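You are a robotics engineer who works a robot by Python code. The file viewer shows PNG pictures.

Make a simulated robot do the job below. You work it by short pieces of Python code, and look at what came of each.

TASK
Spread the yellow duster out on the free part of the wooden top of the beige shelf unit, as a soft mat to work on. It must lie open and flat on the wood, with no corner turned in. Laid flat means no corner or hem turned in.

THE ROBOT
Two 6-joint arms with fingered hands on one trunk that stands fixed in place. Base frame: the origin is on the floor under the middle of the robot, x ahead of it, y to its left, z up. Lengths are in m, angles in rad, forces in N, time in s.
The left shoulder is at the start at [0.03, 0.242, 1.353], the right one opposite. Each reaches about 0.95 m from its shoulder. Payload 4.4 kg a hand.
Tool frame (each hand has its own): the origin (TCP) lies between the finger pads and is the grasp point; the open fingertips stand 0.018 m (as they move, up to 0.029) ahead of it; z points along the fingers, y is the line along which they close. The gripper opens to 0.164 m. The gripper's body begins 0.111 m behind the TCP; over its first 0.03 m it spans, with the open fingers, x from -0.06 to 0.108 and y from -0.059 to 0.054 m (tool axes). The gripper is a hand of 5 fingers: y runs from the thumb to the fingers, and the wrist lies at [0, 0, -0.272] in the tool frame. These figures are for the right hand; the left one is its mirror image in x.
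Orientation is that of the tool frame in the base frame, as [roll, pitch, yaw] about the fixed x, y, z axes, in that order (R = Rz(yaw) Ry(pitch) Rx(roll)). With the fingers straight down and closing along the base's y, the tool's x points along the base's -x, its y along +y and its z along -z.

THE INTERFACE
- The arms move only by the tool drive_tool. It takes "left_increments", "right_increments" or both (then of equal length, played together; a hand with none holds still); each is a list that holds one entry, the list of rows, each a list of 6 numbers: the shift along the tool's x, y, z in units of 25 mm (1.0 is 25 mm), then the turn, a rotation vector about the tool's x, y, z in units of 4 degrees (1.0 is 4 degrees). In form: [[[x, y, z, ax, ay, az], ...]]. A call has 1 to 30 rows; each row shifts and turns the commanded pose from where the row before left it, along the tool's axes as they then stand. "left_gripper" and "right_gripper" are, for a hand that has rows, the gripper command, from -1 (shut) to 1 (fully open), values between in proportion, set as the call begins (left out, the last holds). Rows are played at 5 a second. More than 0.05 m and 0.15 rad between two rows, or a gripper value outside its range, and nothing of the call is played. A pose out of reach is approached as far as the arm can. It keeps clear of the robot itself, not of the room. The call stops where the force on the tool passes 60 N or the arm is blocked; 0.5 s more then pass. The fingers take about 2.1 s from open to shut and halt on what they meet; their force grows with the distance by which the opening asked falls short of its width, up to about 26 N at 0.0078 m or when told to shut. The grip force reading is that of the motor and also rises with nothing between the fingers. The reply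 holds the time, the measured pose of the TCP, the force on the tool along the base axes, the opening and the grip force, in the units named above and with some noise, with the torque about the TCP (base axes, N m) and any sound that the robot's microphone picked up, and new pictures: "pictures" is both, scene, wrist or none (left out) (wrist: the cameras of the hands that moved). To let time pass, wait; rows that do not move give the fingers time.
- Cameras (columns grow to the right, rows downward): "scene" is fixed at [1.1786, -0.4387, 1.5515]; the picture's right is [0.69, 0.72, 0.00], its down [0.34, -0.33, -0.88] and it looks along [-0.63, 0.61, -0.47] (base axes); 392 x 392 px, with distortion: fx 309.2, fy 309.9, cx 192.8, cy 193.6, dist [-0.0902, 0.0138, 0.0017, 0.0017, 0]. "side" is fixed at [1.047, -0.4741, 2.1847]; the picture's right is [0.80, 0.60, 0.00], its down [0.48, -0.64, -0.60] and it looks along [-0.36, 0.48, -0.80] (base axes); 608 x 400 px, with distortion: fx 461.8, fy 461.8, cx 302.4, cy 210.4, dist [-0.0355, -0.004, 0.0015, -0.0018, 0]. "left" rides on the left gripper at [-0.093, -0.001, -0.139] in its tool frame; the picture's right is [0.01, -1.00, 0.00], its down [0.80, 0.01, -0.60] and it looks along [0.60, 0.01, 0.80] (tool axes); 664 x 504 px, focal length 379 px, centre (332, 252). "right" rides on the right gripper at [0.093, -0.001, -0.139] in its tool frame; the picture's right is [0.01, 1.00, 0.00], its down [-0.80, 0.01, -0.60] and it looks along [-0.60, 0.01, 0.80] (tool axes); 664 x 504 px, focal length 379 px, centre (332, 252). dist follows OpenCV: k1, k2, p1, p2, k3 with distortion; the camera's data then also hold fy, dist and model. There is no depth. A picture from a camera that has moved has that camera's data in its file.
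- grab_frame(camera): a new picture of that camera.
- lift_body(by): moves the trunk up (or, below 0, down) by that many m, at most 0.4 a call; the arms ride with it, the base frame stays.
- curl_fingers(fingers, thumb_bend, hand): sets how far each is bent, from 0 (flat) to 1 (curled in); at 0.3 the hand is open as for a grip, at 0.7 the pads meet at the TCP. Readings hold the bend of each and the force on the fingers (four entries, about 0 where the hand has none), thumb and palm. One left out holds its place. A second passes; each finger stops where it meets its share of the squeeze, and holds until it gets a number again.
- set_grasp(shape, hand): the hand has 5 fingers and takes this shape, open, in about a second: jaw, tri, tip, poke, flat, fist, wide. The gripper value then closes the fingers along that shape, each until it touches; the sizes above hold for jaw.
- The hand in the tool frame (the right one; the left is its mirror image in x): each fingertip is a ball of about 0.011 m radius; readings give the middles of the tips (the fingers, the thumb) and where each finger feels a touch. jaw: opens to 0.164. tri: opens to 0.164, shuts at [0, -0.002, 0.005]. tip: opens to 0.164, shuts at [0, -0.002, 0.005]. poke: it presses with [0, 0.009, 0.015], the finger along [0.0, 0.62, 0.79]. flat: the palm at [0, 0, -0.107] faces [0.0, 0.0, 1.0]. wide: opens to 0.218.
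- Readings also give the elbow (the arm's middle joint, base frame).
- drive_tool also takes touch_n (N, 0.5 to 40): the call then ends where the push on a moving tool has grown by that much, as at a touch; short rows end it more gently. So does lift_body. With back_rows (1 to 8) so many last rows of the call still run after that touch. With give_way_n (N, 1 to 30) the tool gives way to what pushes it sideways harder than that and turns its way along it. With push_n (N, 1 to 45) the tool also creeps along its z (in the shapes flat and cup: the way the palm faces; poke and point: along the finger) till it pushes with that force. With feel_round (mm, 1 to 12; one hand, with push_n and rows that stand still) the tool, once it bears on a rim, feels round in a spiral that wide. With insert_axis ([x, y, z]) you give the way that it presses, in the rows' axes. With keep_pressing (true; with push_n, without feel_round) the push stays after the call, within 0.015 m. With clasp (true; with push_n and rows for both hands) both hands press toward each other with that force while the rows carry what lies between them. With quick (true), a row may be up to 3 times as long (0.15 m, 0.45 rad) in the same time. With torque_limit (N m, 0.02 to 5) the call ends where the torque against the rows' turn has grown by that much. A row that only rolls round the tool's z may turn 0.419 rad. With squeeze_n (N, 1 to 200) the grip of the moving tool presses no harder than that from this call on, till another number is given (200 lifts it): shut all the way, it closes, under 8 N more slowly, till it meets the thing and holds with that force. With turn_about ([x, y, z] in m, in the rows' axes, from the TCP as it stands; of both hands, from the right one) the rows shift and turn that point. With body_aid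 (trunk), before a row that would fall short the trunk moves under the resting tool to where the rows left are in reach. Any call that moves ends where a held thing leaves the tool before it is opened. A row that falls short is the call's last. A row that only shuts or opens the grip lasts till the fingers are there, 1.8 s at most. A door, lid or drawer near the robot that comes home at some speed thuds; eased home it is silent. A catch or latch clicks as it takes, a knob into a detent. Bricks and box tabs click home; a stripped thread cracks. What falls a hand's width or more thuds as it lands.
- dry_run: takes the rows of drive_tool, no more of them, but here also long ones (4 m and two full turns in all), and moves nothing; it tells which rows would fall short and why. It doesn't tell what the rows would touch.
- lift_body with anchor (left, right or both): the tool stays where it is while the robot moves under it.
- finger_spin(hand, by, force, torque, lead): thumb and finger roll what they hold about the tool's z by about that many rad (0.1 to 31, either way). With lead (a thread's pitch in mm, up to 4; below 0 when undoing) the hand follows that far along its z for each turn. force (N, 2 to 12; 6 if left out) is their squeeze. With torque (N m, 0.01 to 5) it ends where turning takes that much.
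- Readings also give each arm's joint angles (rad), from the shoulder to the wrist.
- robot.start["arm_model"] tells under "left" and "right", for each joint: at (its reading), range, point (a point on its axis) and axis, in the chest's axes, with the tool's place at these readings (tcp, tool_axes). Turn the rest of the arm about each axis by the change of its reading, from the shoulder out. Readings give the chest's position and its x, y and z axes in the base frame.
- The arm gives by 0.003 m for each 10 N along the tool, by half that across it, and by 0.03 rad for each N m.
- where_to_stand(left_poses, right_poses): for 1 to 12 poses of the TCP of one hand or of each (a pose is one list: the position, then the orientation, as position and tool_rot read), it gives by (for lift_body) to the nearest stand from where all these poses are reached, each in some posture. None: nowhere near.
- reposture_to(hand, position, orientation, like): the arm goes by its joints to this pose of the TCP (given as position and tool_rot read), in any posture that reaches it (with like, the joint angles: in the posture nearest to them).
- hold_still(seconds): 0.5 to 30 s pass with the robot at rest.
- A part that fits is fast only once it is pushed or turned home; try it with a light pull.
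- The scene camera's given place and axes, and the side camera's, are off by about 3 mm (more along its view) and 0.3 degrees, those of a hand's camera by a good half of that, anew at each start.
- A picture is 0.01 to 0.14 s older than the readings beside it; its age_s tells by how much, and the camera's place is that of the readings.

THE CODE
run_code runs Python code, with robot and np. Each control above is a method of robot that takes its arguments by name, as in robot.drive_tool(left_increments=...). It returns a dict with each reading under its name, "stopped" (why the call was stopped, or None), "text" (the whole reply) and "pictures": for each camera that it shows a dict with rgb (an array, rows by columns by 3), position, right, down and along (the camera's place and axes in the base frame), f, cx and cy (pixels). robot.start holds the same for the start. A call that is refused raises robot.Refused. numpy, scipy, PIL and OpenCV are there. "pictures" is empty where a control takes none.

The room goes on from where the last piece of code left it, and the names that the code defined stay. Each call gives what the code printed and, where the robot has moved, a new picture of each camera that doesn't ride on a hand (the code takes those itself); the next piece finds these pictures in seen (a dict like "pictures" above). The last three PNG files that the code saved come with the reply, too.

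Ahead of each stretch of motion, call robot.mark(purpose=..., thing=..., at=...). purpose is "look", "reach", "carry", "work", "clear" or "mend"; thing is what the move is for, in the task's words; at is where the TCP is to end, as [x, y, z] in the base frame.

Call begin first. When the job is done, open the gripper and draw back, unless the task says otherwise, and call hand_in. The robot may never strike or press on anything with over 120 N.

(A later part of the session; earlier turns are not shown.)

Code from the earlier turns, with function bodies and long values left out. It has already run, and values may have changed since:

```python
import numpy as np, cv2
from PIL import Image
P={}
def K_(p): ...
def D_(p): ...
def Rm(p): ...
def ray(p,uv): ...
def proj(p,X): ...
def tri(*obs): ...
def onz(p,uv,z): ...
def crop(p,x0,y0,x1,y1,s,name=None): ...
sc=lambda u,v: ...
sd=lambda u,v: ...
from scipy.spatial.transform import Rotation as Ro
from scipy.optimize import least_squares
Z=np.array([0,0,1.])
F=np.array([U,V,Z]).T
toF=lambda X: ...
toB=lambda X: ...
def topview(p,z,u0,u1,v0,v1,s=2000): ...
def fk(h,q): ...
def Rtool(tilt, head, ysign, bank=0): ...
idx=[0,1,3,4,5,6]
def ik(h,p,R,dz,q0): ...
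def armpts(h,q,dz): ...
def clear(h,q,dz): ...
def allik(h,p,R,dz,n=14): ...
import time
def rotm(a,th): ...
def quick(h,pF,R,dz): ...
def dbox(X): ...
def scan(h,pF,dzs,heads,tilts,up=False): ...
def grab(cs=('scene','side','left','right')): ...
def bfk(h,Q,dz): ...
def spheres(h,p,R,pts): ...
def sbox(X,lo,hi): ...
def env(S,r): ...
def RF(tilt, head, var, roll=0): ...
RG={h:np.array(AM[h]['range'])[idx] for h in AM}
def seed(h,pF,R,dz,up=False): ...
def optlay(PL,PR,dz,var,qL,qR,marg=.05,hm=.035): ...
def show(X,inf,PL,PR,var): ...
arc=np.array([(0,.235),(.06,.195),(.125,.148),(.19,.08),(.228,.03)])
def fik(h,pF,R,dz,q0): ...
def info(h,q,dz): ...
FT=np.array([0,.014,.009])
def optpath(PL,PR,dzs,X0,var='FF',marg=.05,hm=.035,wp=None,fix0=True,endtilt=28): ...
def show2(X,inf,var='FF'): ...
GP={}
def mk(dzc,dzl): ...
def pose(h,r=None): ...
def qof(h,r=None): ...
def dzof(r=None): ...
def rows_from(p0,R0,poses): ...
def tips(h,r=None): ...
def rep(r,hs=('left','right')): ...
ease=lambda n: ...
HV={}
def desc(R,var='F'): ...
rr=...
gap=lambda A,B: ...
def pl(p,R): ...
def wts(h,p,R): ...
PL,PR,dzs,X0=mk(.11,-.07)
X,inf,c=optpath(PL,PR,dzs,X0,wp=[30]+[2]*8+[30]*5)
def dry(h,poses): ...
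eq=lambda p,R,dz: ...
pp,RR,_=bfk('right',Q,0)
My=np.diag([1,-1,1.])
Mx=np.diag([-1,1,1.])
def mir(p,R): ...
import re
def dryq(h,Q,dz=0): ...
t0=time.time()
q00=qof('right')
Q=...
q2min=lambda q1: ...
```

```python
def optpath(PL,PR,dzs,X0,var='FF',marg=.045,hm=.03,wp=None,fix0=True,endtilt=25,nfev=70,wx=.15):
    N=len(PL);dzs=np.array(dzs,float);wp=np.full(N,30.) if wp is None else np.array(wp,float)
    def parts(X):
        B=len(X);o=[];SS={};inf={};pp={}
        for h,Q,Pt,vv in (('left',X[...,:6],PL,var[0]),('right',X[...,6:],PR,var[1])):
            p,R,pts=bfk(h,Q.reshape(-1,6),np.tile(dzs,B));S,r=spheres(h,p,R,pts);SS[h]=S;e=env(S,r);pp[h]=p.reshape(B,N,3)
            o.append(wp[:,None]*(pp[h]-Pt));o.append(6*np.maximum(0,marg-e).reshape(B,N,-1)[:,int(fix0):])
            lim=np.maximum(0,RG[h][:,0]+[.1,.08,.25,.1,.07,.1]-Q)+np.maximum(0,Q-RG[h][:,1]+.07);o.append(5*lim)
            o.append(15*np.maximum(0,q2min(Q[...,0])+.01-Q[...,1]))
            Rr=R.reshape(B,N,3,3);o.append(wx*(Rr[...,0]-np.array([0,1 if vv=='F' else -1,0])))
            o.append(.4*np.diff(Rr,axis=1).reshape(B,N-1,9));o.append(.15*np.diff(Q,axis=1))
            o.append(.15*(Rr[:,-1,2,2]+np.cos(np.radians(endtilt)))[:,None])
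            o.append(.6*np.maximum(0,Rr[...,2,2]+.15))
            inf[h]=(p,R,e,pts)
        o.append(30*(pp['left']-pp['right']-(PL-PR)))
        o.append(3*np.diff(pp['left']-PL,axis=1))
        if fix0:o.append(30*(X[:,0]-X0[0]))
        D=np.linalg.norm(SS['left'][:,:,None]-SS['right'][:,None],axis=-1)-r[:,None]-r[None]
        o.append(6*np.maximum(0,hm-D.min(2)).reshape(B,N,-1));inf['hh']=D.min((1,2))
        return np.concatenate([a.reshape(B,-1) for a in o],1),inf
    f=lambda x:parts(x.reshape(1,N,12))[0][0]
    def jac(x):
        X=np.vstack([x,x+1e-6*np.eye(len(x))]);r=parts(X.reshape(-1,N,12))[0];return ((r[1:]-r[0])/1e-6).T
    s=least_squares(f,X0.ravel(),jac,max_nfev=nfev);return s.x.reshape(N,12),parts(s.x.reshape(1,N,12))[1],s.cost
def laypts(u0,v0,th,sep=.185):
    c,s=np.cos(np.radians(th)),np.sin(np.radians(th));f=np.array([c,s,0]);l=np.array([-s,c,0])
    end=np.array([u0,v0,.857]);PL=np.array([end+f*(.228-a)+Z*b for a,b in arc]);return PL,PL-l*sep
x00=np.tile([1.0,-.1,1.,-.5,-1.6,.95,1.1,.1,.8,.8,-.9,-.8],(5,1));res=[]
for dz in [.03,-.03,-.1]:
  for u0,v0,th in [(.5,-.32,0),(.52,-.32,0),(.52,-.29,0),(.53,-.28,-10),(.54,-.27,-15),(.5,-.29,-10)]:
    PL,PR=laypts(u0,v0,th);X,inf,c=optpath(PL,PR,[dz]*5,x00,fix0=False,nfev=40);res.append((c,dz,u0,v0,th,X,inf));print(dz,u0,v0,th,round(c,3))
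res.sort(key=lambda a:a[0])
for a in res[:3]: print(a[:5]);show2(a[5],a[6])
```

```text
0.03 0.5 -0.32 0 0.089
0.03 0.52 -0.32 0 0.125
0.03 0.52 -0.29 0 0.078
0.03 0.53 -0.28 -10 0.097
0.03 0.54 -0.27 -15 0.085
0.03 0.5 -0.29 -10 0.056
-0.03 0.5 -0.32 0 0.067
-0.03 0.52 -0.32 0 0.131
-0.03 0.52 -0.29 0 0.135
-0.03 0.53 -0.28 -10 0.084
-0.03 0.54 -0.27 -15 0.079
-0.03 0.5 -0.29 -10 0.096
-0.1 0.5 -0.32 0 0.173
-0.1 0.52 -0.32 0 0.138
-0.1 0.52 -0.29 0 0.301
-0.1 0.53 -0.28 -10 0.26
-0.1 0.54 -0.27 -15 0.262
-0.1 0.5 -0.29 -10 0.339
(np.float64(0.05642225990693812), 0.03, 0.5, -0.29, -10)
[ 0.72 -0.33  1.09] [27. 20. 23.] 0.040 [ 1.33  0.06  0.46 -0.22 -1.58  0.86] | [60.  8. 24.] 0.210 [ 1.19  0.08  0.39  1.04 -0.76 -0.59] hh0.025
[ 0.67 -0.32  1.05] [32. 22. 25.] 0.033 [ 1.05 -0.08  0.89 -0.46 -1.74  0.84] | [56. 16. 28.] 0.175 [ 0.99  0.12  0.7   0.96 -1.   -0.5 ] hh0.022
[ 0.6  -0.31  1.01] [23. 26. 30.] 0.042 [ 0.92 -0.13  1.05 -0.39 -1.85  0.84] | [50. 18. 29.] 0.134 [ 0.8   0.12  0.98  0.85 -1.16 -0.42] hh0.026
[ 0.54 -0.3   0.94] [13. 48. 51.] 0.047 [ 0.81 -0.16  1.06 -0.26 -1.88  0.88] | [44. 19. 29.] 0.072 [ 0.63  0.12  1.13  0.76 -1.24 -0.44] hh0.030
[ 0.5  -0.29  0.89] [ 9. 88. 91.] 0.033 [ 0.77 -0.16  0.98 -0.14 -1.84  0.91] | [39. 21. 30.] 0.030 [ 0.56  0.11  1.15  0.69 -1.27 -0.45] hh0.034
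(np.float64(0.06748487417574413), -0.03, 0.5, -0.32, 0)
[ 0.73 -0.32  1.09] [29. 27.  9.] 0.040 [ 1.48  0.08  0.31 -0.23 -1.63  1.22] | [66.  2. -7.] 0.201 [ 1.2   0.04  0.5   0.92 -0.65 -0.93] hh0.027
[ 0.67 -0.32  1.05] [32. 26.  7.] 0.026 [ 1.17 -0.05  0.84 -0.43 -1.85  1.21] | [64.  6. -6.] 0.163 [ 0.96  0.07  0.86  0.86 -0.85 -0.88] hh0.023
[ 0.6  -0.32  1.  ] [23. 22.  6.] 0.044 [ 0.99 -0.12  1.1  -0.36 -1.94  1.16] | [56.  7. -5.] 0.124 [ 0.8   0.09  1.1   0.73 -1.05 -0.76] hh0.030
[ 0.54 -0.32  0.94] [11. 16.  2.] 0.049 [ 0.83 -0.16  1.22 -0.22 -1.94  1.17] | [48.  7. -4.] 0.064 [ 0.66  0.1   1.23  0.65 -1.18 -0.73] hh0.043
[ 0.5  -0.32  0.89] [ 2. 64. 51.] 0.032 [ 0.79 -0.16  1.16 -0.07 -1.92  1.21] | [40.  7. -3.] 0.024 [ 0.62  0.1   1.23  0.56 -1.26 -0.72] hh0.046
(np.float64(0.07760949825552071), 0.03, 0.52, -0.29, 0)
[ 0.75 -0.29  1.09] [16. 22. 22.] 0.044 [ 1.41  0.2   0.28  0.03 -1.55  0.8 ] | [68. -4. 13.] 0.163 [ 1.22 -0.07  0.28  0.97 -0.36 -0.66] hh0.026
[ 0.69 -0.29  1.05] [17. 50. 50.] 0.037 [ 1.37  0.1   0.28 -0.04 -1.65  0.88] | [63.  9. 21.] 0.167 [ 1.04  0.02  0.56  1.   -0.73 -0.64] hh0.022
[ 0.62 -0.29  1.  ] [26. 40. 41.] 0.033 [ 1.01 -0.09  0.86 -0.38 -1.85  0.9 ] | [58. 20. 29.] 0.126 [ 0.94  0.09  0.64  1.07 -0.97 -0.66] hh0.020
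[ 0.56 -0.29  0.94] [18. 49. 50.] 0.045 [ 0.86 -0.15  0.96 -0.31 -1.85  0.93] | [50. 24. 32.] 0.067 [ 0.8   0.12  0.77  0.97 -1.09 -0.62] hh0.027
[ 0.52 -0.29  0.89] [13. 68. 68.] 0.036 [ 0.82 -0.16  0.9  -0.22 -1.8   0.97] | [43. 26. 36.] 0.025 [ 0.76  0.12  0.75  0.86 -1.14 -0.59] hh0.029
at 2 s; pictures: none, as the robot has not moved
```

```python
dz0=-.29
for nm,h,tip,t,hd,q0 in [('L0','left',(.588,.078,1.254),47,-18,[.3,2.4,2.1,1.8,-1.2,0.8]),('L1','left',(.516,.078,1.254),47,-23,[.3,2.4,2.1,1.8,-1.2,0.8]),
      ('R0','right',(.577,-.115,1.254),53,41,[1.6,-.2,1.,.3,-1.6,-1.]),('R1','right',(.512,-.115,1.254),55,37,[1.6,-.2,1.,.3,-1.6,-1.])]:
    R=RF(t,hd,'F');p=np.array(tip)-R@FT;q,e=fik(h,p,R,dz0,q0);GP[nm]=(p,R,q);a,b,pts=info(h,q,dz0);print(nm,p.round(3),q.round(2),'%.4f'%e,round(a,3),round(b,3),pts[3].round(2),round(q[1]-q2min(q[0]),3))
pL1,pR1=GP['L1'][0],GP['R1'][0]
def mk(dzc,dzl,u0=.505,v0=-.305,th=-4):
    up=dzc-dz0;LL,LR=laypts(u0,v0,th)
    car=np.array([pL1+[0,0,up],(.53,.03,1.55),(.56,-.03,1.53),(.59,-.10,1.52),(.62,-.17,1.50),(.65,-.24,1.48),(.68,-.30,1.42),(.70,-.32,1.33),(.72,-.32,1.22)])
    PL=np.vstack([car,LL]);PR=PL+(LR[0]-LL[0]);PR[0]=pR1+[0,0,up]
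    XL=optpath(LL,LR,[dzl]*5,x00,fix0=False,nfev=40)[0]
    x0=np.r_[GP['L1'][2],GP['R1'][2]]
    return PL,PR,[dzc]*9+[dzl]*5,np.vstack([x0+(XL[0]-x0)*s for s in np.linspace(0,1,10)[:-1]]+[XL])
for dzc,dzl in [(.02,.02),(.1,.0)]:
    PL,PR,dzs,X0=mk(dzc,dzl)
    X,inf,c=optpath(PL,PR,dzs,X0,wp=[30]+[2]*8+[30]*5,wx=.1);print(dzc,dzl,c);show2(X,inf)
```

```text
L0 [0.573 0.083 1.25 ] [ 0.76  2.39  2.    2.   -1.39  0.85] 0.0000 0.178 -0.006 [0.27 0.42 1.3 ] 2.552
L1 [0.501 0.084 1.25 ] [ 0.99  2.36  2.11  2.1  -1.51  0.88] 0.0000 0.22 0.051 [0.26 0.44 1.27] 2.531
R0 [ 0.565 -0.125  1.248] [ 1.76 -0.02  1.12  1.05 -1.74 -0.17] 0.0000 0.157 -0.014 [ 0.23 -0.31  1.14] 0.016
R1 [ 0.5   -0.124  1.248] [ 1.64 -0.02  1.5   1.04 -1.87  0.08] 0.0000 0.198 0.044 [ 0.23 -0.33  1.1 ] 0.052
0.02 0.02 0.21155907563341592
[0.5  0.08 1.56] [ 47. -23.  -0.] 0.311 [ 0.99  2.36  2.11  2.1  -1.51  0.88] | [55. 37. -0.] 0.292 [ 1.64 -0.02  1.5   1.04 -1.87  0.08] hh0.114
[0.53 0.03 1.55] [ 54. -32.  -8.] 0.279 [ 1.11  1.95  2.19  1.81 -1.61  1.08] | [56. 32. -1.] 0.286 [ 1.6  -0.02  1.51  0.96 -1.84  0.06] hh0.099
[ 0.56 -0.03  1.53] [ 58. -36. -12.] 0.212 [ 1.16  1.55  2.24  1.49 -1.79  1.18] | [58. 27. -1.] 0.269 [ 1.54  0.04  1.46  0.91 -1.78 -0.03] hh0.104
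[ 0.59 -0.09  1.52] [ 63. -39. -16.] 0.115 [ 1.16  1.17  2.22  1.12 -1.93  1.12] | [59. 23. -2.] 0.278 [ 1.52  0.11  1.34  0.91 -1.67 -0.13] hh0.107
[ 0.62 -0.16  1.51] [ 67. -41. -19.] 0.031 [ 1.13  0.86  2.16  0.76 -1.94  0.98] | [61. 19. -3.] 0.296 [ 1.51  0.17  1.2   0.91 -1.55 -0.25] hh0.107
[ 0.64 -0.25  1.47] [ 74. -22. -16.] 0.030 [ 1.1   0.08  2.04 -0.42 -1.9   0.5 ] | [63. 16. -4.] 0.325 [ 1.45  0.25  1.06  0.95 -1.43 -0.41] hh0.053
[ 0.68 -0.3   1.42] [ 68. -17. -16.] 0.049 [ 1.1  -0.01  1.77 -0.54 -1.75  0.61] | [64. 13. -5.] 0.307 [ 1.42  0.25  0.86  0.96 -1.25 -0.59] hh0.036
[ 0.7  -0.32  1.33] [ 63. -12. -16.] 0.058 [ 1.02 -0.07  1.61 -0.63 -1.65  0.75] | [65. 12. -6.] 0.266 [ 1.33  0.2   0.76  0.97 -1.09 -0.75] hh0.030
[ 0.72 -0.32  1.22] [ 59.  -6. -15.] 0.043 [ 0.91 -0.1   1.44 -0.7  -1.54  0.91] | [66.  9. -7.] 0.228 [ 1.24  0.13  0.62  0.99 -0.89 -0.93] hh0.030
[ 0.73 -0.32  1.09] [ 55.  -1. -14.] 0.027 [ 0.81 -0.11  1.24 -0.74 -1.38  1.11] | [ 66.   3. -10.] 0.201 [ 1.2   0.04  0.35  1.13 -0.59 -1.24] hh0.016
[ 0.67 -0.32  1.05] [ 41.   1. -12.] 0.043 [ 0.81 -0.15  1.28 -0.62 -1.59  1.06] | [60.  9. -6.] 0.167 [ 0.98  0.07  0.72  0.91 -0.86 -0.99] hh0.030
[ 0.61 -0.31  1.  ] [26.  5. -8.] 0.046 [ 0.8  -0.16  1.27 -0.44 -1.78  1.08] | [53. 12. -3.] 0.128 [ 0.81  0.09  0.97  0.79 -1.05 -0.87] hh0.039
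[ 0.54 -0.31  0.94] [11. 18.  6.] 0.043 [ 0.77 -0.16  1.18 -0.23 -1.84  1.14] | [45. 13. -0.] 0.067 [ 0.67  0.1   1.09  0.7  -1.16 -0.85] hh0.049
[ 0.51 -0.31  0.89] [ 4. 69. 57.] 0.033 [ 0.74 -0.15  1.08 -0.1  -1.82  1.17] | [38. 14.  1.] 0.026 [ 0.62  0.09  1.09  0.61 -1.22 -0.83] hh0.051
0.1 0.0 0.16933933310411065
[0.5  0.08 1.64] [ 47. -23.  -0.] 0.382 [ 0.99  2.36  2.11  2.1  -1.51  0.88] | [55. 37. -0.] 0.335 [ 1.64 -0.02  1.5   1.04 -1.87  0.08] hh0.114
[0.53 0.03 1.55] [ 46. -28.  -6.] 0.301 [ 0.98  1.93  2.3   1.8  -1.62  1.19] | [55. 33. -0.] 0.289 [ 1.42 -0.11  1.64  0.86 -1.89 -0.01] hh0.094
[ 0.56 -0.03  1.53] [ 48. -36. -15.] 0.260 [ 1.01  1.52  2.29  1.53 -1.8   1.27] | [56. 28. -1.] 0.272 [ 1.36 -0.06  1.58  0.81 -1.81 -0.11] hh0.100
[ 0.59 -0.1   1.52] [ 51. -43. -22.] 0.158 [ 1.03  1.14  2.21  1.22 -1.94  1.21] | [57. 23. -3.] 0.278 [ 1.34  0.03  1.47  0.82 -1.7  -0.21] hh0.105
[ 0.63 -0.17  1.5 ] [ 54. -47. -29.] 0.076 [ 1.01  0.85  2.1   0.92 -1.94  1.08] | [59. 19. -5.] 0.294 [ 1.32  0.11  1.31  0.82 -1.55 -0.33] hh0.110
[ 0.66 -0.24  1.48] [ 53. -46. -31.] 0.043 [ 1.06  0.56  1.91  0.57 -1.94  0.93] | [61. 15. -6.] 0.326 [ 1.35  0.17  1.09  0.85 -1.38 -0.49] hh0.109
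[ 0.69 -0.3   1.43] [ 47. -33. -27.] 0.039 [ 1.12  0.25  1.66  0.09 -1.94  0.8 ] | [62. 12. -8.] 0.311 [ 1.33  0.19  0.88  0.89 -1.2  -0.67] hh0.083
[ 0.7  -0.32  1.33] [ 47. -21. -21.] 0.045 [ 1.    0.08  1.55 -0.24 -1.77  0.8 ] | [63. 10. -9.] 0.263 [ 1.24  0.15  0.76  0.91 -1.02 -0.83] hh0.065
[ 0.72 -0.32  1.22] [ 48.  -9. -16.] 0.057 [ 0.87 -0.04  1.39 -0.5  -1.56  0.92] | [ 65.   7. -11.] 0.220 [ 1.17  0.08  0.57  0.97 -0.78 -1.06] hh0.040
[ 0.73 -0.32  1.09] [ 52.   2. -12.] 0.020 [ 0.89 -0.09  1.2  -0.69 -1.49  1.08] | [ 66.   4. -14.] 0.202 [ 1.19  0.05  0.42  1.07 -0.64 -1.23] hh0.020
[ 0.67 -0.32  1.05] [ 41.   3. -10.] 0.040 [ 0.85 -0.14  1.27 -0.61 -1.65  1.05] | [ 60.   8. -11.] 0.167 [ 0.97  0.07  0.8   0.87 -0.88 -1.02] hh0.028
[ 0.61 -0.31  1.  ] [26.  6. -7.] 0.045 [ 0.83 -0.15  1.28 -0.43 -1.82  1.06] | [ 53.   9. -10.] 0.127 [ 0.79  0.09  1.06  0.74 -1.07 -0.92] hh0.039
[ 0.54 -0.31  0.94] [11. 16.  5.] 0.044 [ 0.78 -0.16  1.22 -0.23 -1.89  1.12] | [ 46.  10. -10.] 0.067 [ 0.64  0.09  1.19  0.64 -1.18 -0.9 ] hh0.050
[ 0.51 -0.31  0.89] [ 4. 65. 53.] 0.033 [ 0.75 -0.16  1.13 -0.1  -1.87  1.16] | [ 39.   9. -10.] 0.025 [ 0.59  0.07  1.21  0.54 -1.24 -0.9 ] hh0.053
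at 2 s; pictures: none, as the robot has not moved
```

```python
for h,tip,t,hd,q0 in [('left',(.580,.078,1.254+.29+.028),47,-20,GP['L0'][2]),('right',(.570,-.120,1.254+.29+.028),53,41,GP['R0'][2])]:
    R=RF(t,hd,'F');p=np.array(tip)-R@FT;q,e=fik(h,p,R,0,q0);HV[h]=(p,R,q);print(h,p.round(3),q.round(2),e,q[1]-q2min(q[0]))
Q=qof('right')+ease(20)[:,None]*(HV['right'][2]-qof('right'));print(dryq('right',Q))
def q7(q): o=np.zeros(7);o[idx]=q;return o.tolist()
p,R,q=HV['left'];P6=pl(p,R)
if 1.9<q[1]<2.52:
    robot.mark(purpose="reach",thing="yellow duster",at=np.round(P6[:3],3).tolist())
    try:
        r=robot.reposture_to(hand='left',position=P6[:3],orientation=P6[3:],like=q7(q));rep(r);print(r['text'][:300])
    except robot.Refused as ex: print('refused',ex)
```

```text
left [0.565 0.084 1.568] [ 0.73  2.48  1.91  2.11 -1.36  0.73] 1.946256488608561e-05 2.640777570215678
right [ 0.558 -0.13   1.566] [ 1.83  0.02  1.05  1.1  -1.74 -0.17] 1.4486468756345651e-05 0.03931249562352807
every row is in reach
refused it found no way there; nothing moved
at 2 s; pictures: scene, side
```

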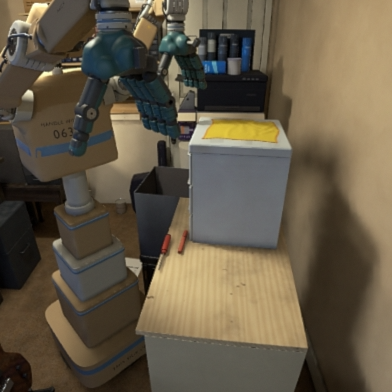

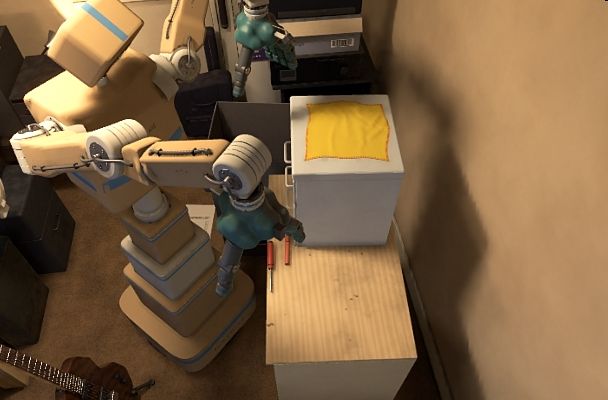

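```python
qa=qof('left');qb=HV['left'][2]
qm=qa+.68*(qb-qa);print(qm.round(2))
Q=qa+np.linspace(0,1,11)[:,None]*(qm-qa);pp,RR,pts=bfk('left',Q,0)
d=pp-pp[0];ax=d[-1]/np.linalg.norm(d[-1]);print('dev',np.linalg.norm(d-np.outer(d@ax,ax),axis=1).max(),pp[-1])
P6=pl(pp[-1],RR[-1])
robot.mark(purpose="reach",thing="yellow duster",at=toB(HV['left'][0]).round(3).tolist())
try:
    r=robot.reposture_to(hand='left',position=P6[:3],orientation=P6[3:],like=q7(qm));rep(r)
    n=18;out={}
    for h in ['left','right']:
        Q=qof(h)+ease(n)[:,None]*(HV[h][2]-qof(h));pp,RR,_=bfk(h,Q,0)
        p0,R0=pose(h);pm,Rm_,_=bfk(h,qof(h)[None],0);print(h,'model err',(p0-pm[0]).round(4),Ro.from_matrix(R0@Rm_[0].T).as_rotvec().round(4))
        out[h+'_increments']=[rows_from(p0,R0,list(zip(pp+np.outer(1-ease(n),p0-pm[0]),RR)))]
        a=np.array(out[h+'_increments'][0]);print(np.linalg.norm(a[:,:3],axis=1).max()*.025,np.linalg.norm(a[:,3:],axis=1).max()*np.radians(4))
    print(robot.dry_run(**out)['text'])
except robot.Refused as ex: print('refused',ex)
```

```text
[ 0.65  2.47  1.97  1.25 -0.42  0.14]
dev 0.20236966849831128 [ 0.60253805 -0.04761313  1.7658865 ]
t 5.9 stopped None dz 0.000
left [ 0.6027 -0.048   1.7661] [100. -41.  66.] q [ 0.66  2.47  1.98  1.26 -0.43  0.13] F [-0.4, -0.9, -0.2] open 0.1639 grip 0.2 bend [0.3, 0.3] ff [0.0, 0.0, 0.0, 0.1, 0.0, 0.1]
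right [ 0.4345 -0.523   1.3715] [  0. 130.  79.] q [ 1.96  0.28  0.1   0.34 -2.03 -1.4 ] F [-0.8, 0.2, -0.4] open 0.164 grip 0.1 bend [0.3, 0.3] ff [0.0, 0.0, 0.0, 0.0, 0.0, 0.0]
left model err [ 0.0035 -0.0012 -0.0013] [0.0018 0.0062 0.002 ]
0.02229513709592533 0.13251207478049765
right model err [-0.0007  0.0006 -0.002 ] [ 0.0034  0.0044 -0.0003]
0.04122365052334397 0.08703489455105404
right hand would fall short: row 6, 9, 10, 11, 12, 13, 14, 15, 16, 17, 18 (row 6: joint 3 at its end (1 is at the shoulder); short by 0.01 m and 0.035 rad; another posture of the arm reaches the last pose; with body_aid the robot looks for a place from which the rows are in reach)
left fingertips at the last pose, as now bent (base frame): [[0.464, 0.402, 1.631], [0.455, 0.429, 1.631], [0.446, 0.456, 1.631], [0.436, 0.483, 1.631], [0.327, 0.4, 1.495]]
right fingertips at the last pose, as now bent (base frame): [[0.478, 0.316, 1.636], [0.507, 0.311, 1.636], [0.535, 0.306, 1.636], [0.563, 0.301, 1.636], [0.501, 0.194, 1.487]]
at 6 s; pictures: scene, side
```

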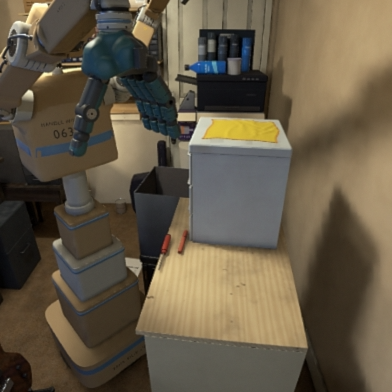

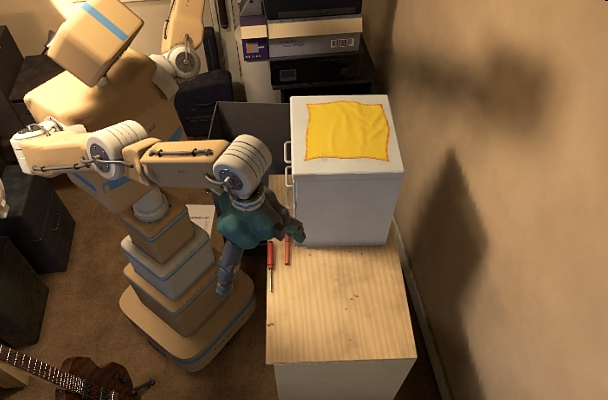

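```python
def jrows(h,Q,dz=0,keep=False):
    pp,RR,_=bfk(h,np.array(Q),dz);p0,R0=pose(h);pm,Rm_,_=bfk(h,qof(h)[None],dz);n=len(Q)
    w=np.ones(n) if keep else 1-np.arange(1,n+1)/n
    rv=Ro.from_matrix(R0@Rm_[0].T).as_rotvec()
    return rows_from(p0,R0,[(pp[i]+w[i]*(p0-pm[0]),Ro.from_rotvec(w[i]*rv).as_matrix()@RR[i]) for i in range(n)])
def mx(rows):
    a=np.array(rows);return round(np.linalg.norm(a[:,:3],axis=1).max()*.025,3),round(np.linalg.norm(a[:,3:],axis=1).max()*np.radians(4),3)
n=18;s=np.arange(1,n+1)/n
QL=qof('left')+ease(n)[:,None]*(HV['left'][2]-qof('left'))
for pw in [.5,.35]:
    W=np.tile(ease(n)[:,None],(1,6));W[:,2]=ease(n)**pw;W[:,4]=ease(n)**pw;W[:,0]=ease(n)**pw
    QR=qof('right')+W*(HV['right'][2]-qof('right'))
    out=dict(left_increments=[jrows('left',QL)],right_increments=[jrows('right',QR)])
    t=robot.dry_run(**out)['text'].split('\n')[0];print(pw,t,mx(out['right_increments'][0]))
    if t.startswith('every'): break
pa=bfk('left',QL,0);pb=bfk('right',QR,0);SA,_=spheres('left',*pa);SB,_=spheres('right',*pb);print([round(float(gap(a,b)),2) for a,b in zip(SA,SB)],env(SB,rr).min())
```

```text
0.5 every row is in reach (np.float64(0.038), np.float64(0.101))
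[0.4, 0.39, 0.38, 0.37, 0.36, 0.34, 0.32, 0.3, 0.27, 0.24, 0.22, 0.19, 0.17, 0.15, 0.14, 0.13, 0.12, 0.12] 0.29983091614119767
at 6 s; pictures: scene, side
```

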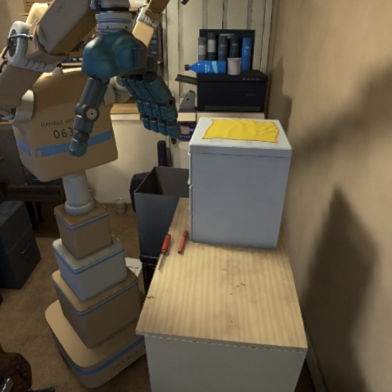

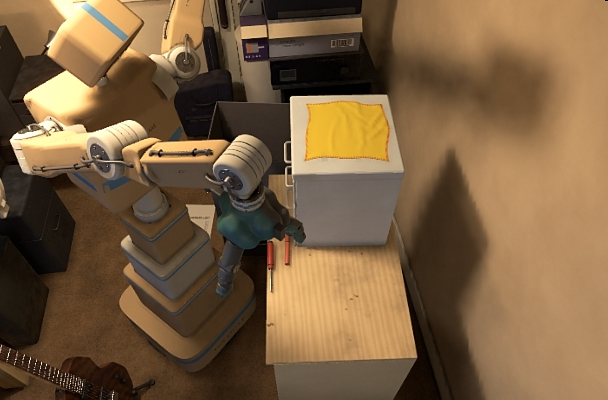

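```python
robot.mark(purpose="reach",thing="yellow duster",at=toB(HV['right'][0]).round(3).tolist())
r=robot.drive_tool(**out);rep(r)
for h in ['left','right']:
    r=robot.curl_fingers(hand=h,fingers=.68,thumb_bend=.2)
rep(r)
for h in ['left','right']: print(h,r[h+'_fingertips']);print(tips(h).round(4))
grab()
Image.fromarray(np.hstack([P['left']['rgb'],P['right']['rgb']])).save('hands.png')
```

```text
t 10.4 stopped None dz -0.001
left [0.5654 0.0847 1.5667] [ 47. -20.  -0.] q [ 0.74  2.48  1.92  2.11 -1.35  0.74] F [-0.3, 0.0, 0.3] open 0.1639 grip 0.0 bend [0.3, 0.3] ff [0.0, 0.1, 0.0, 0.0, 0.1, 0.0]
right [ 0.5551 -0.1264  1.563 ] [53. 41.  0.] q [ 1.81  0.02  1.09  1.1  -1.75 -0.15] F [0.3, -0.3, -0.5] open 0.164 grip 0.1 bend [0.3, 0.3] ff [0.1, 0.0, 0.0, 0.0, 0.0, 0.1]
t 13.8 stopped None dz -0.001
left [0.5652 0.0846 1.5667] [ 47. -20.  -0.] q [ 0.74  2.48  1.92  2.11 -1.35  0.74] F [-0.6, -0.5, 0.6] open 0.1173 grip 0.1 bend [0.68, 0.23] ff [0.0, 0.1, 0.1, 0.1, 0.1, 0.0]
right [ 0.552  -0.1268  1.5653] [53. 41.  0.] q [ 1.81  0.02  1.1   1.1  -1.75 -0.15] F [1.6, -0.1, -0.9] open 0.1236 grip 0.1 bend [0.63, 0.22] ff [0.1, 0.1, 0.1, 0.0, 0.0, 0.0]
left [[-0.0429, 0.0158, 0.0063], [-0.0142, 0.0154, 0.007], [0.0137, 0.0159, 0.0063], [0.0427, 0.0161, 0.0069], [0.0002, -0.1085, -0.0044]]
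[[0.5651 0.0391 1.5741]
 [0.5751 0.066  1.5733]
 [0.5844 0.0923 1.574 ]
 [0.5948 0.1194 1.5737]
 [0.4927 0.1109 1.4902]]
right [[0.0433, 0.0229, 0.0112], [0.0141, 0.0234, 0.011], [-0.014, 0.0232, 0.0113], [-0.0433, 0.0238, 0.011], [0.0003, -0.1085, -0.0036]]
[[ 0.5407 -0.0793  1.5769]
 [ 0.56   -0.1012  1.5774]
 [ 0.5785 -0.1223  1.577 ]
 [ 0.5978 -0.1444  1.5777]
 [ 0.5004 -0.1713  1.4808]]
at 14 s; pictures: scene, side, hands.png
```

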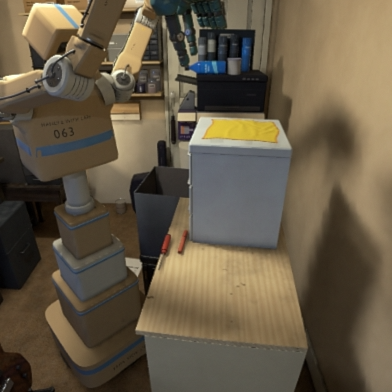

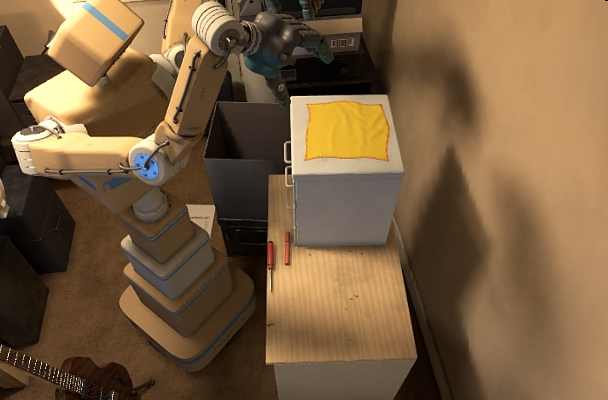

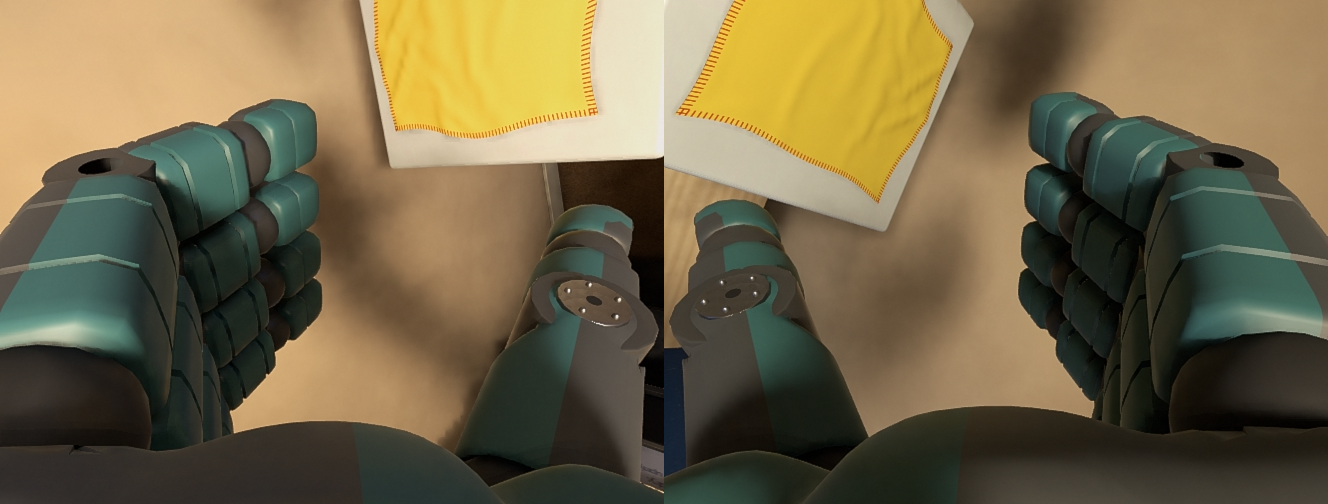

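```python
Image.fromarray(np.hstack([topview(P[c],1.241,.48,.85,-.22,.18) for c in ['left','right']])).save('a.png')
crop(P['left'],500,60,664,190,7,'b.png');crop(P['right'],0,60,164,190,7,'c.png')
for c in ['left','right']: print(c,toF(P[c]['position']).round(3))
```

```text
left [0.438 0.033 1.661]
right [ 0.409 -0.132  1.648]
at 14 s; pictures: a.png, b.png, c.png
```

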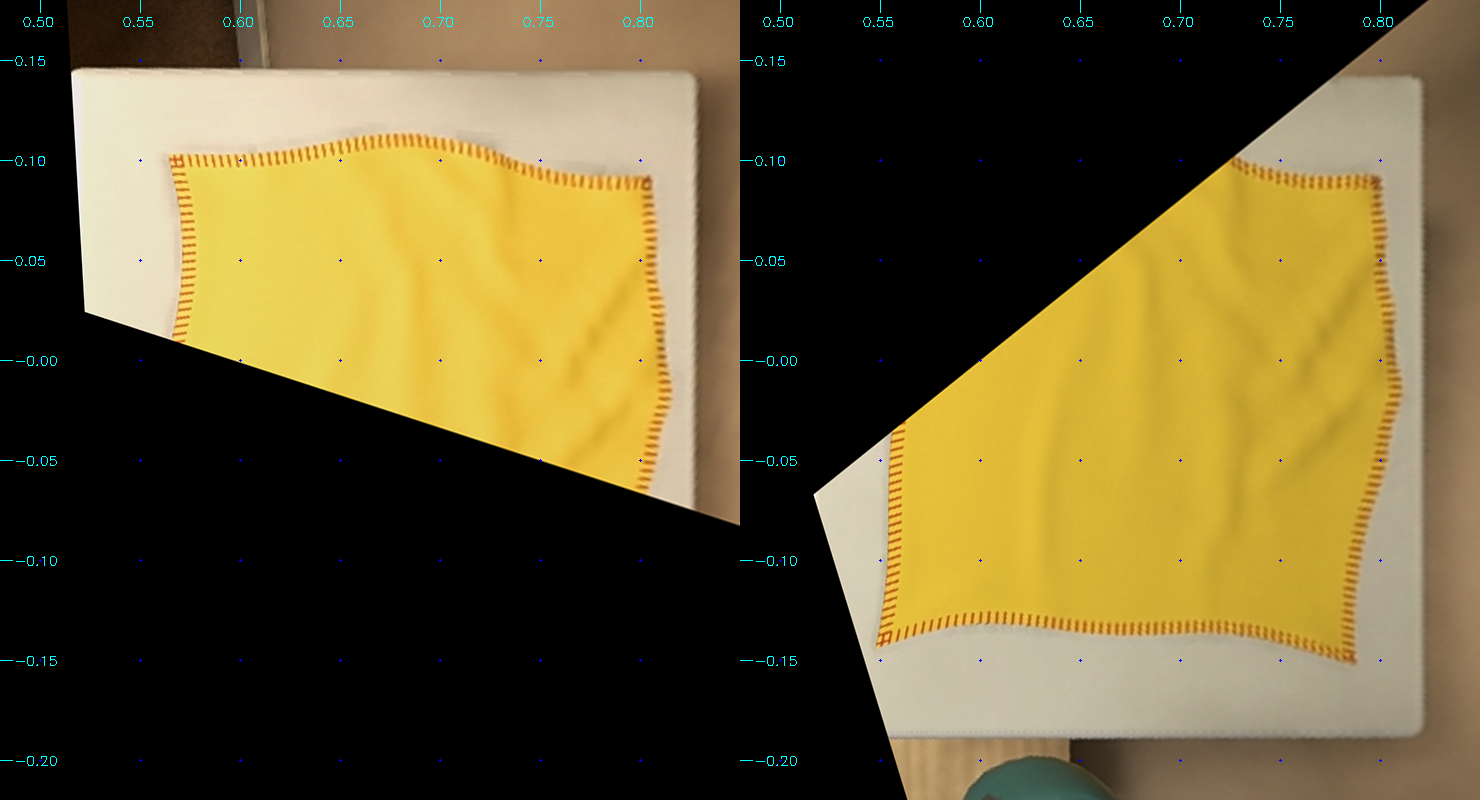

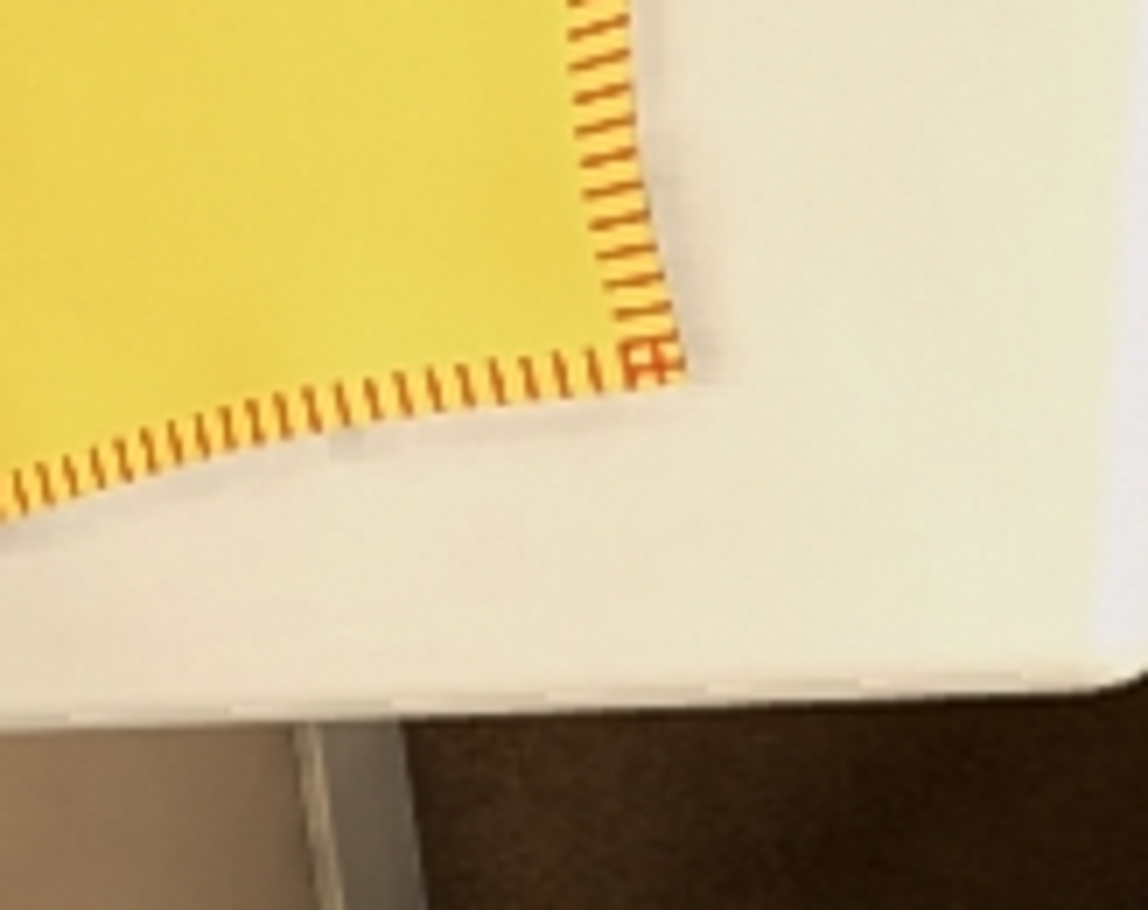

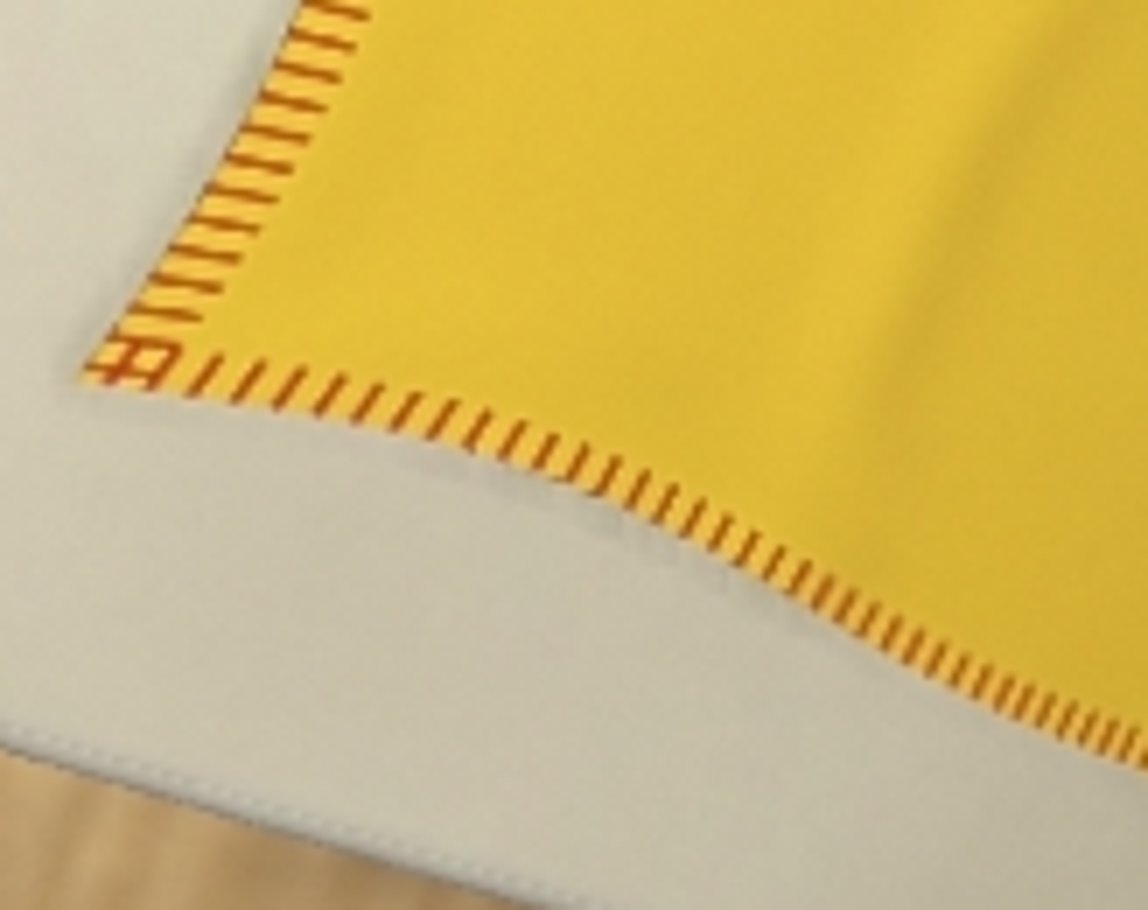

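```python
robot.mark(purpose="reach",thing="yellow duster",at=toB((.565,.085,1.267)).round(3).tolist())
r=robot.curl_fingers(hand='left',thumb_bend=.1)
r=robot.curl_fingers(hand='right',thumb_bend=.05);rep(r)
for h in ['left','right']: print(h,r[h+'_fingertips']);print(tips(h).round(4))
if tips('left')[4,0]<.488 and tips('right')[4,0]<.492:
    r=robot.lift_body(by=-.30);rep(r)
    for h in ['left','right']: print(h,r[h+'_fingertips']);print(tips(h).round(4))
    print(r['chest position'],r['chest axes'])
grab()
Image.fromarray(np.hstack([P['left']['rgb'],P['right']['rgb']])).save('hands.png')
crop(P['scene'],130,70,300,190,7,'a.png')
```

```text
t 15.6 stopped None dz -0.001
left [0.5654 0.0847 1.5667] [ 47. -20.  -0.] q [ 0.74  2.48  1.92  2.11 -1.35  0.74] F [0.5, 0.0, -0.4] open 0.1225 grip 0.0 bend [0.68, 0.01] ff [0.0, 0.0, 0.1, 0.0, 0.0, 0.0]
right [ 0.5538 -0.1269  1.5649] [53. 41.  0.] q [ 1.81  0.02  1.1   1.1  -1.75 -0.14] F [0.1, 0.5, 0.4] open 0.1242 grip 0.1 bend [0.68, 0.0] ff [0.0, 0.1, 0.0, 0.0, 0.0, 0.1]
left [[-0.0429, 0.0158, 0.0063], [-0.0142, 0.0154, 0.007], [0.0137, 0.0159, 0.0063], [0.0427, 0.0161, 0.0069], [-0.0001, -0.1143, -0.0066]]
[[0.5653 0.0392 1.5741]
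 [0.5753 0.0661 1.5733]
 [0.5846 0.0924 1.574 ]
 [0.595  0.1195 1.5737]
 [0.4876 0.1126 1.4875]]
right [[0.0435, 0.0154, 0.0062], [0.014, 0.0148, 0.0063], [-0.0143, 0.0154, 0.006], [-0.0432, 0.0144, 0.0059], [-0.0002, -0.1163, -0.0089]]
[[ 0.536  -0.0847  1.5735]
 [ 0.5551 -0.1072  1.5729]
 [ 0.5738 -0.1284  1.5736]
 [ 0.5922 -0.1507  1.5729]
 [ 0.4957 -0.1776  1.4773]]
at 16 s; pictures: scene, side, hands.png, a.png
```

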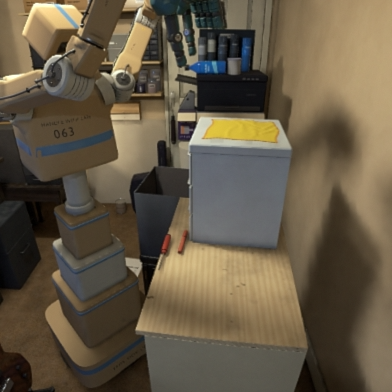

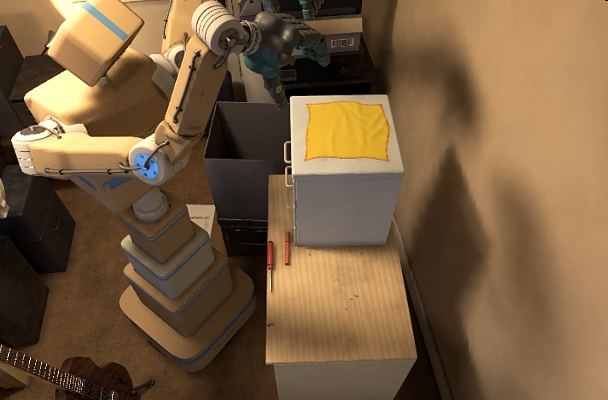

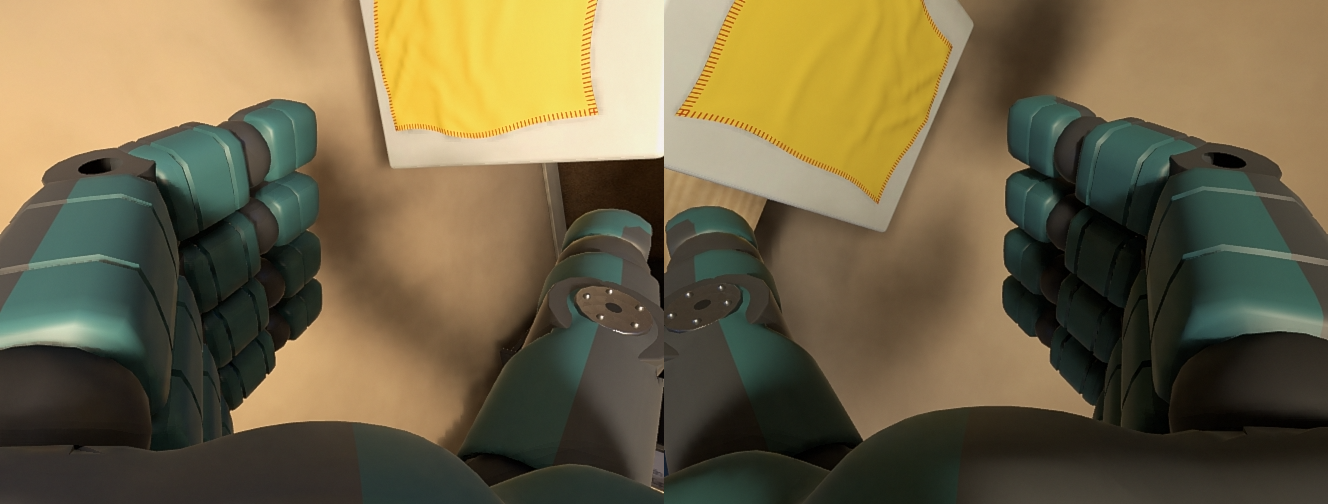

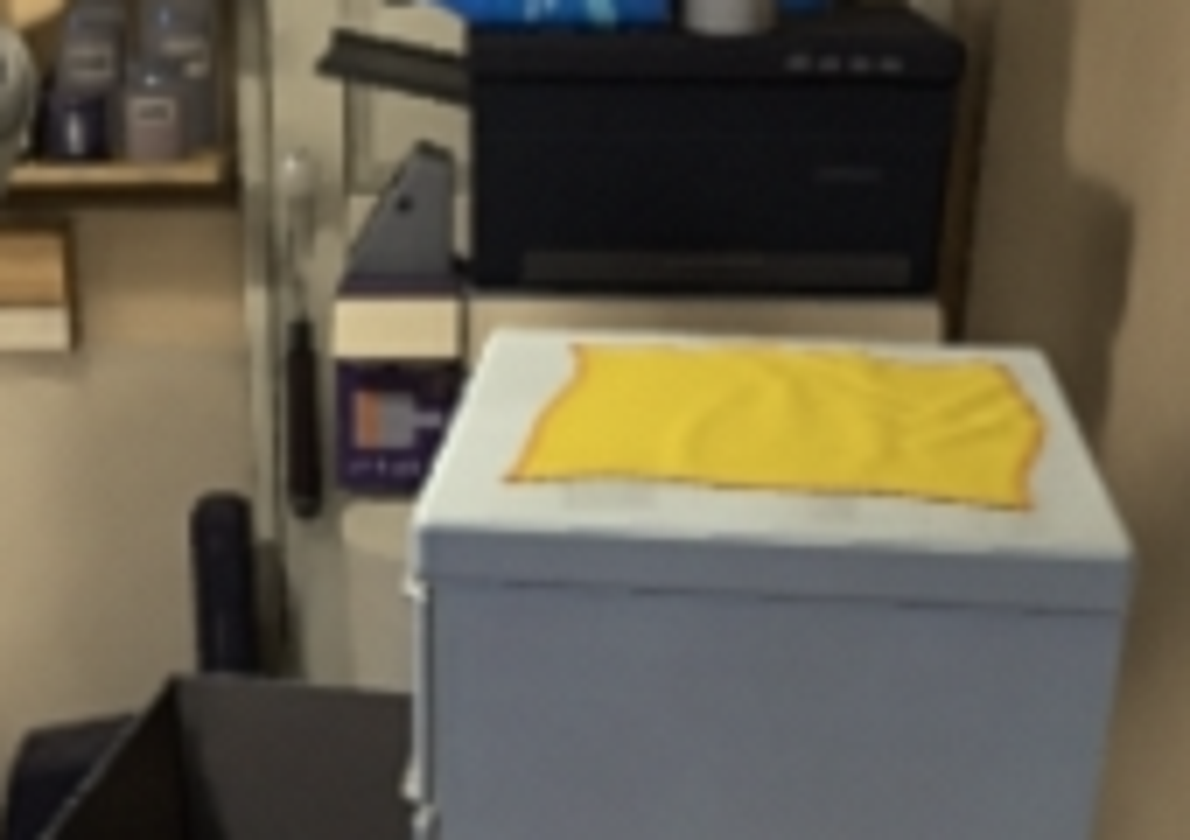

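```python
FT=np.array([0,.0153,.0064]);TH=np.array([0,-.115,-.008])
dz0=-.315
def tipPose(tip,t,hd):
    R=RF(t,hd,'F');return np.array(tip)-R@FT,R
KP={'L0':((.590,.080,1.254),43,-23),'L1':((.515,.080,1.254),47,-28),'R0':((.574,-.112,1.254),45,39),'R1':((.511,-.112,1.254),55,34)}
for k,a in KP.items():
    h='left' if k[0]=='L' else 'right';p,R=tipPose(*a)
    for up in ([0,.02] if k[1]=='0' else [0]):
        q,e=fik(h,p+up*Z,R,dz0,qof(h));print(k,up,q.round(2),'%.4f'%e,'q2 margin %.3f'%(q[1]-q2min(q[0])),'thumb',(p+R@TH).round(4))
        if up==0: GP[k]=(p,R,q)
from scipy.spatial.transform import Slerp
def lerp(a,b,ss,about=np.zeros(3)):
    S=Slerp([0,1],Ro.from_matrix([a[1],b[1]]));pa=a[0]+a[1]@about;pb=b[0]+b[1]@about
    return [(pa+(pb-pa)*s-S(s).as_matrix()@about,S(s).as_matrix()) for s in ss]
o={}
for h,k in [('left','L'),('right','R')]:
    g0=eq(*GP[k+'0'][:2],dz0);g1=eq(*GP[k+'1'][:2],dz0);hv=(g0[0]+.02*Z,g0[1])
    o[h+'_increments']=[rows_from(*pose(h),lerp(pose(h),hv,ease(4))+[g0]+lerp(g0,g1,ease(8),FT))]
print(robot.dry_run(**o)['text'])
```

```text
L0 0 [ 0.68  2.46  1.83  2.17 -1.38  0.62] 0.0000 q2 margin 2.619 thumb [0.4932 0.1211 1.1757]
L0 0.02 [ 0.62  2.54  1.75  2.25 -1.36  0.54] 0.0000 q2 margin 2.687 thumb [0.4932 0.1211 1.1757]
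L1 0 [ 1.    2.34  2.02  2.14 -1.52  0.74] 0.0000 q2 margin 2.514 thumb [0.4272 0.1267 1.1685]
R0 0 [ 1.96 -0.    0.85  1.05 -1.8  -0.2 ] 0.0000 q2 margin -0.002 thumb [ 0.4945 -0.1764  1.172 ]
R0 0.02 [ 2.04  0.02  0.74  1.07 -1.78 -0.23] 0.0000 q2 margin 0.020 thumb [ 0.4945 -0.1764  1.172 ]
R1 0 [ 1.71 -0.01  1.47  1.02 -1.87  0.13] 0.0000 q2 margin 0.044 thumb [ 0.4393 -0.1604  1.1555]
right hand would fall short: row 3 (row 3: the arm would meet the robot's body; short by 0.005 m and 0.035 rad; another posture of the arm reaches the last pose; with body_aid the robot looks for a place from which the rows are in reach)
left fingertips at the last pose, as now bent (base frame): [[0.359, 0.343, 1.57], [0.354, 0.371, 1.57], [0.348, 0.399, 1.57], [0.343, 0.427, 1.57], [0.254, 0.366, 1.484]]
right fingertips at the last pose, as now bent (base frame): [[0.427, 0.245, 1.57], [0.454, 0.236, 1.57], [0.481, 0.228, 1.57], [0.509, 0.22, 1.57], [0.442, 0.149, 1.472]]
at 16 s; pictures: scene, side
```

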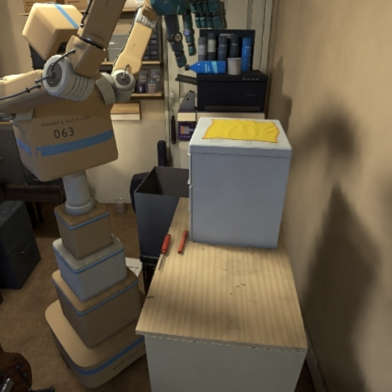

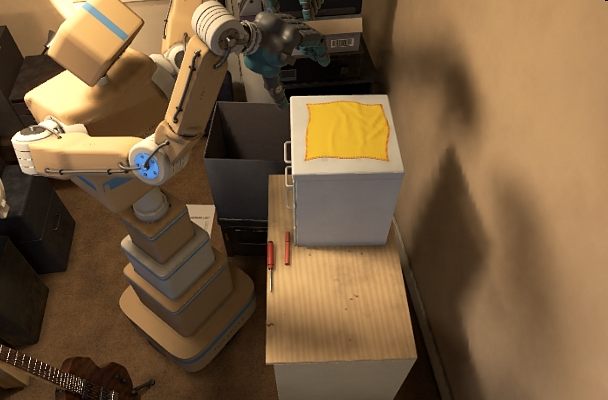

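```python
for i in range(6):
    r_=robot.grab_frame(camera='scene');print(r_.get('t'),r_.get('right_position'),r_.get('right_joint angles'),r_.get('left_position'))
q00=qof('right')
for q1 in [1.5,1.6,1.7,1.8,1.9,2.0,2.1,2.2]:
    a=np.array([q1,.16,1.1,1.1,-1.7,-.15]);Q=list(q00+np.linspace(0,1,4)[1:,None]*(a-q00))
    q2s=np.linspace(.1,-.16,27);Q+=[np.r_[q1,x,a[2:]] for x in q2s]
    s=robot.dry_run(right_increments=[jrows('right',Q,0,True)])['text'].split('\n')[0];m=re.search(r'\(row (\d+): ([^;]*); ([^;]*)',s)
    print(q1,(round(q2s[int(m[1])-4],3) if int(m[1])>3 else 'early',m[2],m[3]) if m else s)
```

```text
None None None None
None None None None
None None None None
None None None None
None None None None
None None None None
1.5 (np.float64(-0.16), "the arm would meet the robot's body", 'short by 0.004 m and 0.0 rad')
1.6 (np.float64(-0.14), "the arm would meet the robot's body", 'short by 0.008 m and 0.017 rad')
1.7 (np.float64(-0.1), "the arm would meet the robot's body", 'short by 0.004 m and 0.0 rad')
1.8 (np.float64(-0.06), "the arm would meet the robot's body", 'short by 0.006 m and 0.017 rad')
1.9 (np.float64(-0.01), "the arm would meet the robot's body", 'short by 0.006 m and 0.017 rad')
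2.0 (np.float64(0.05), "the arm would meet the robot's body", 'short by 0.005 m and 0.0 rad')
2.1 (np.float64(0.1), "the arm would meet the robot's body", 'short by 0.01 m and 0.017 rad')
2.2 (np.float64(0.1), "the arm would meet the robot's body", 'short by 0.04 m and 0.052 rad')
at 16 s; pictures: scene, side
```

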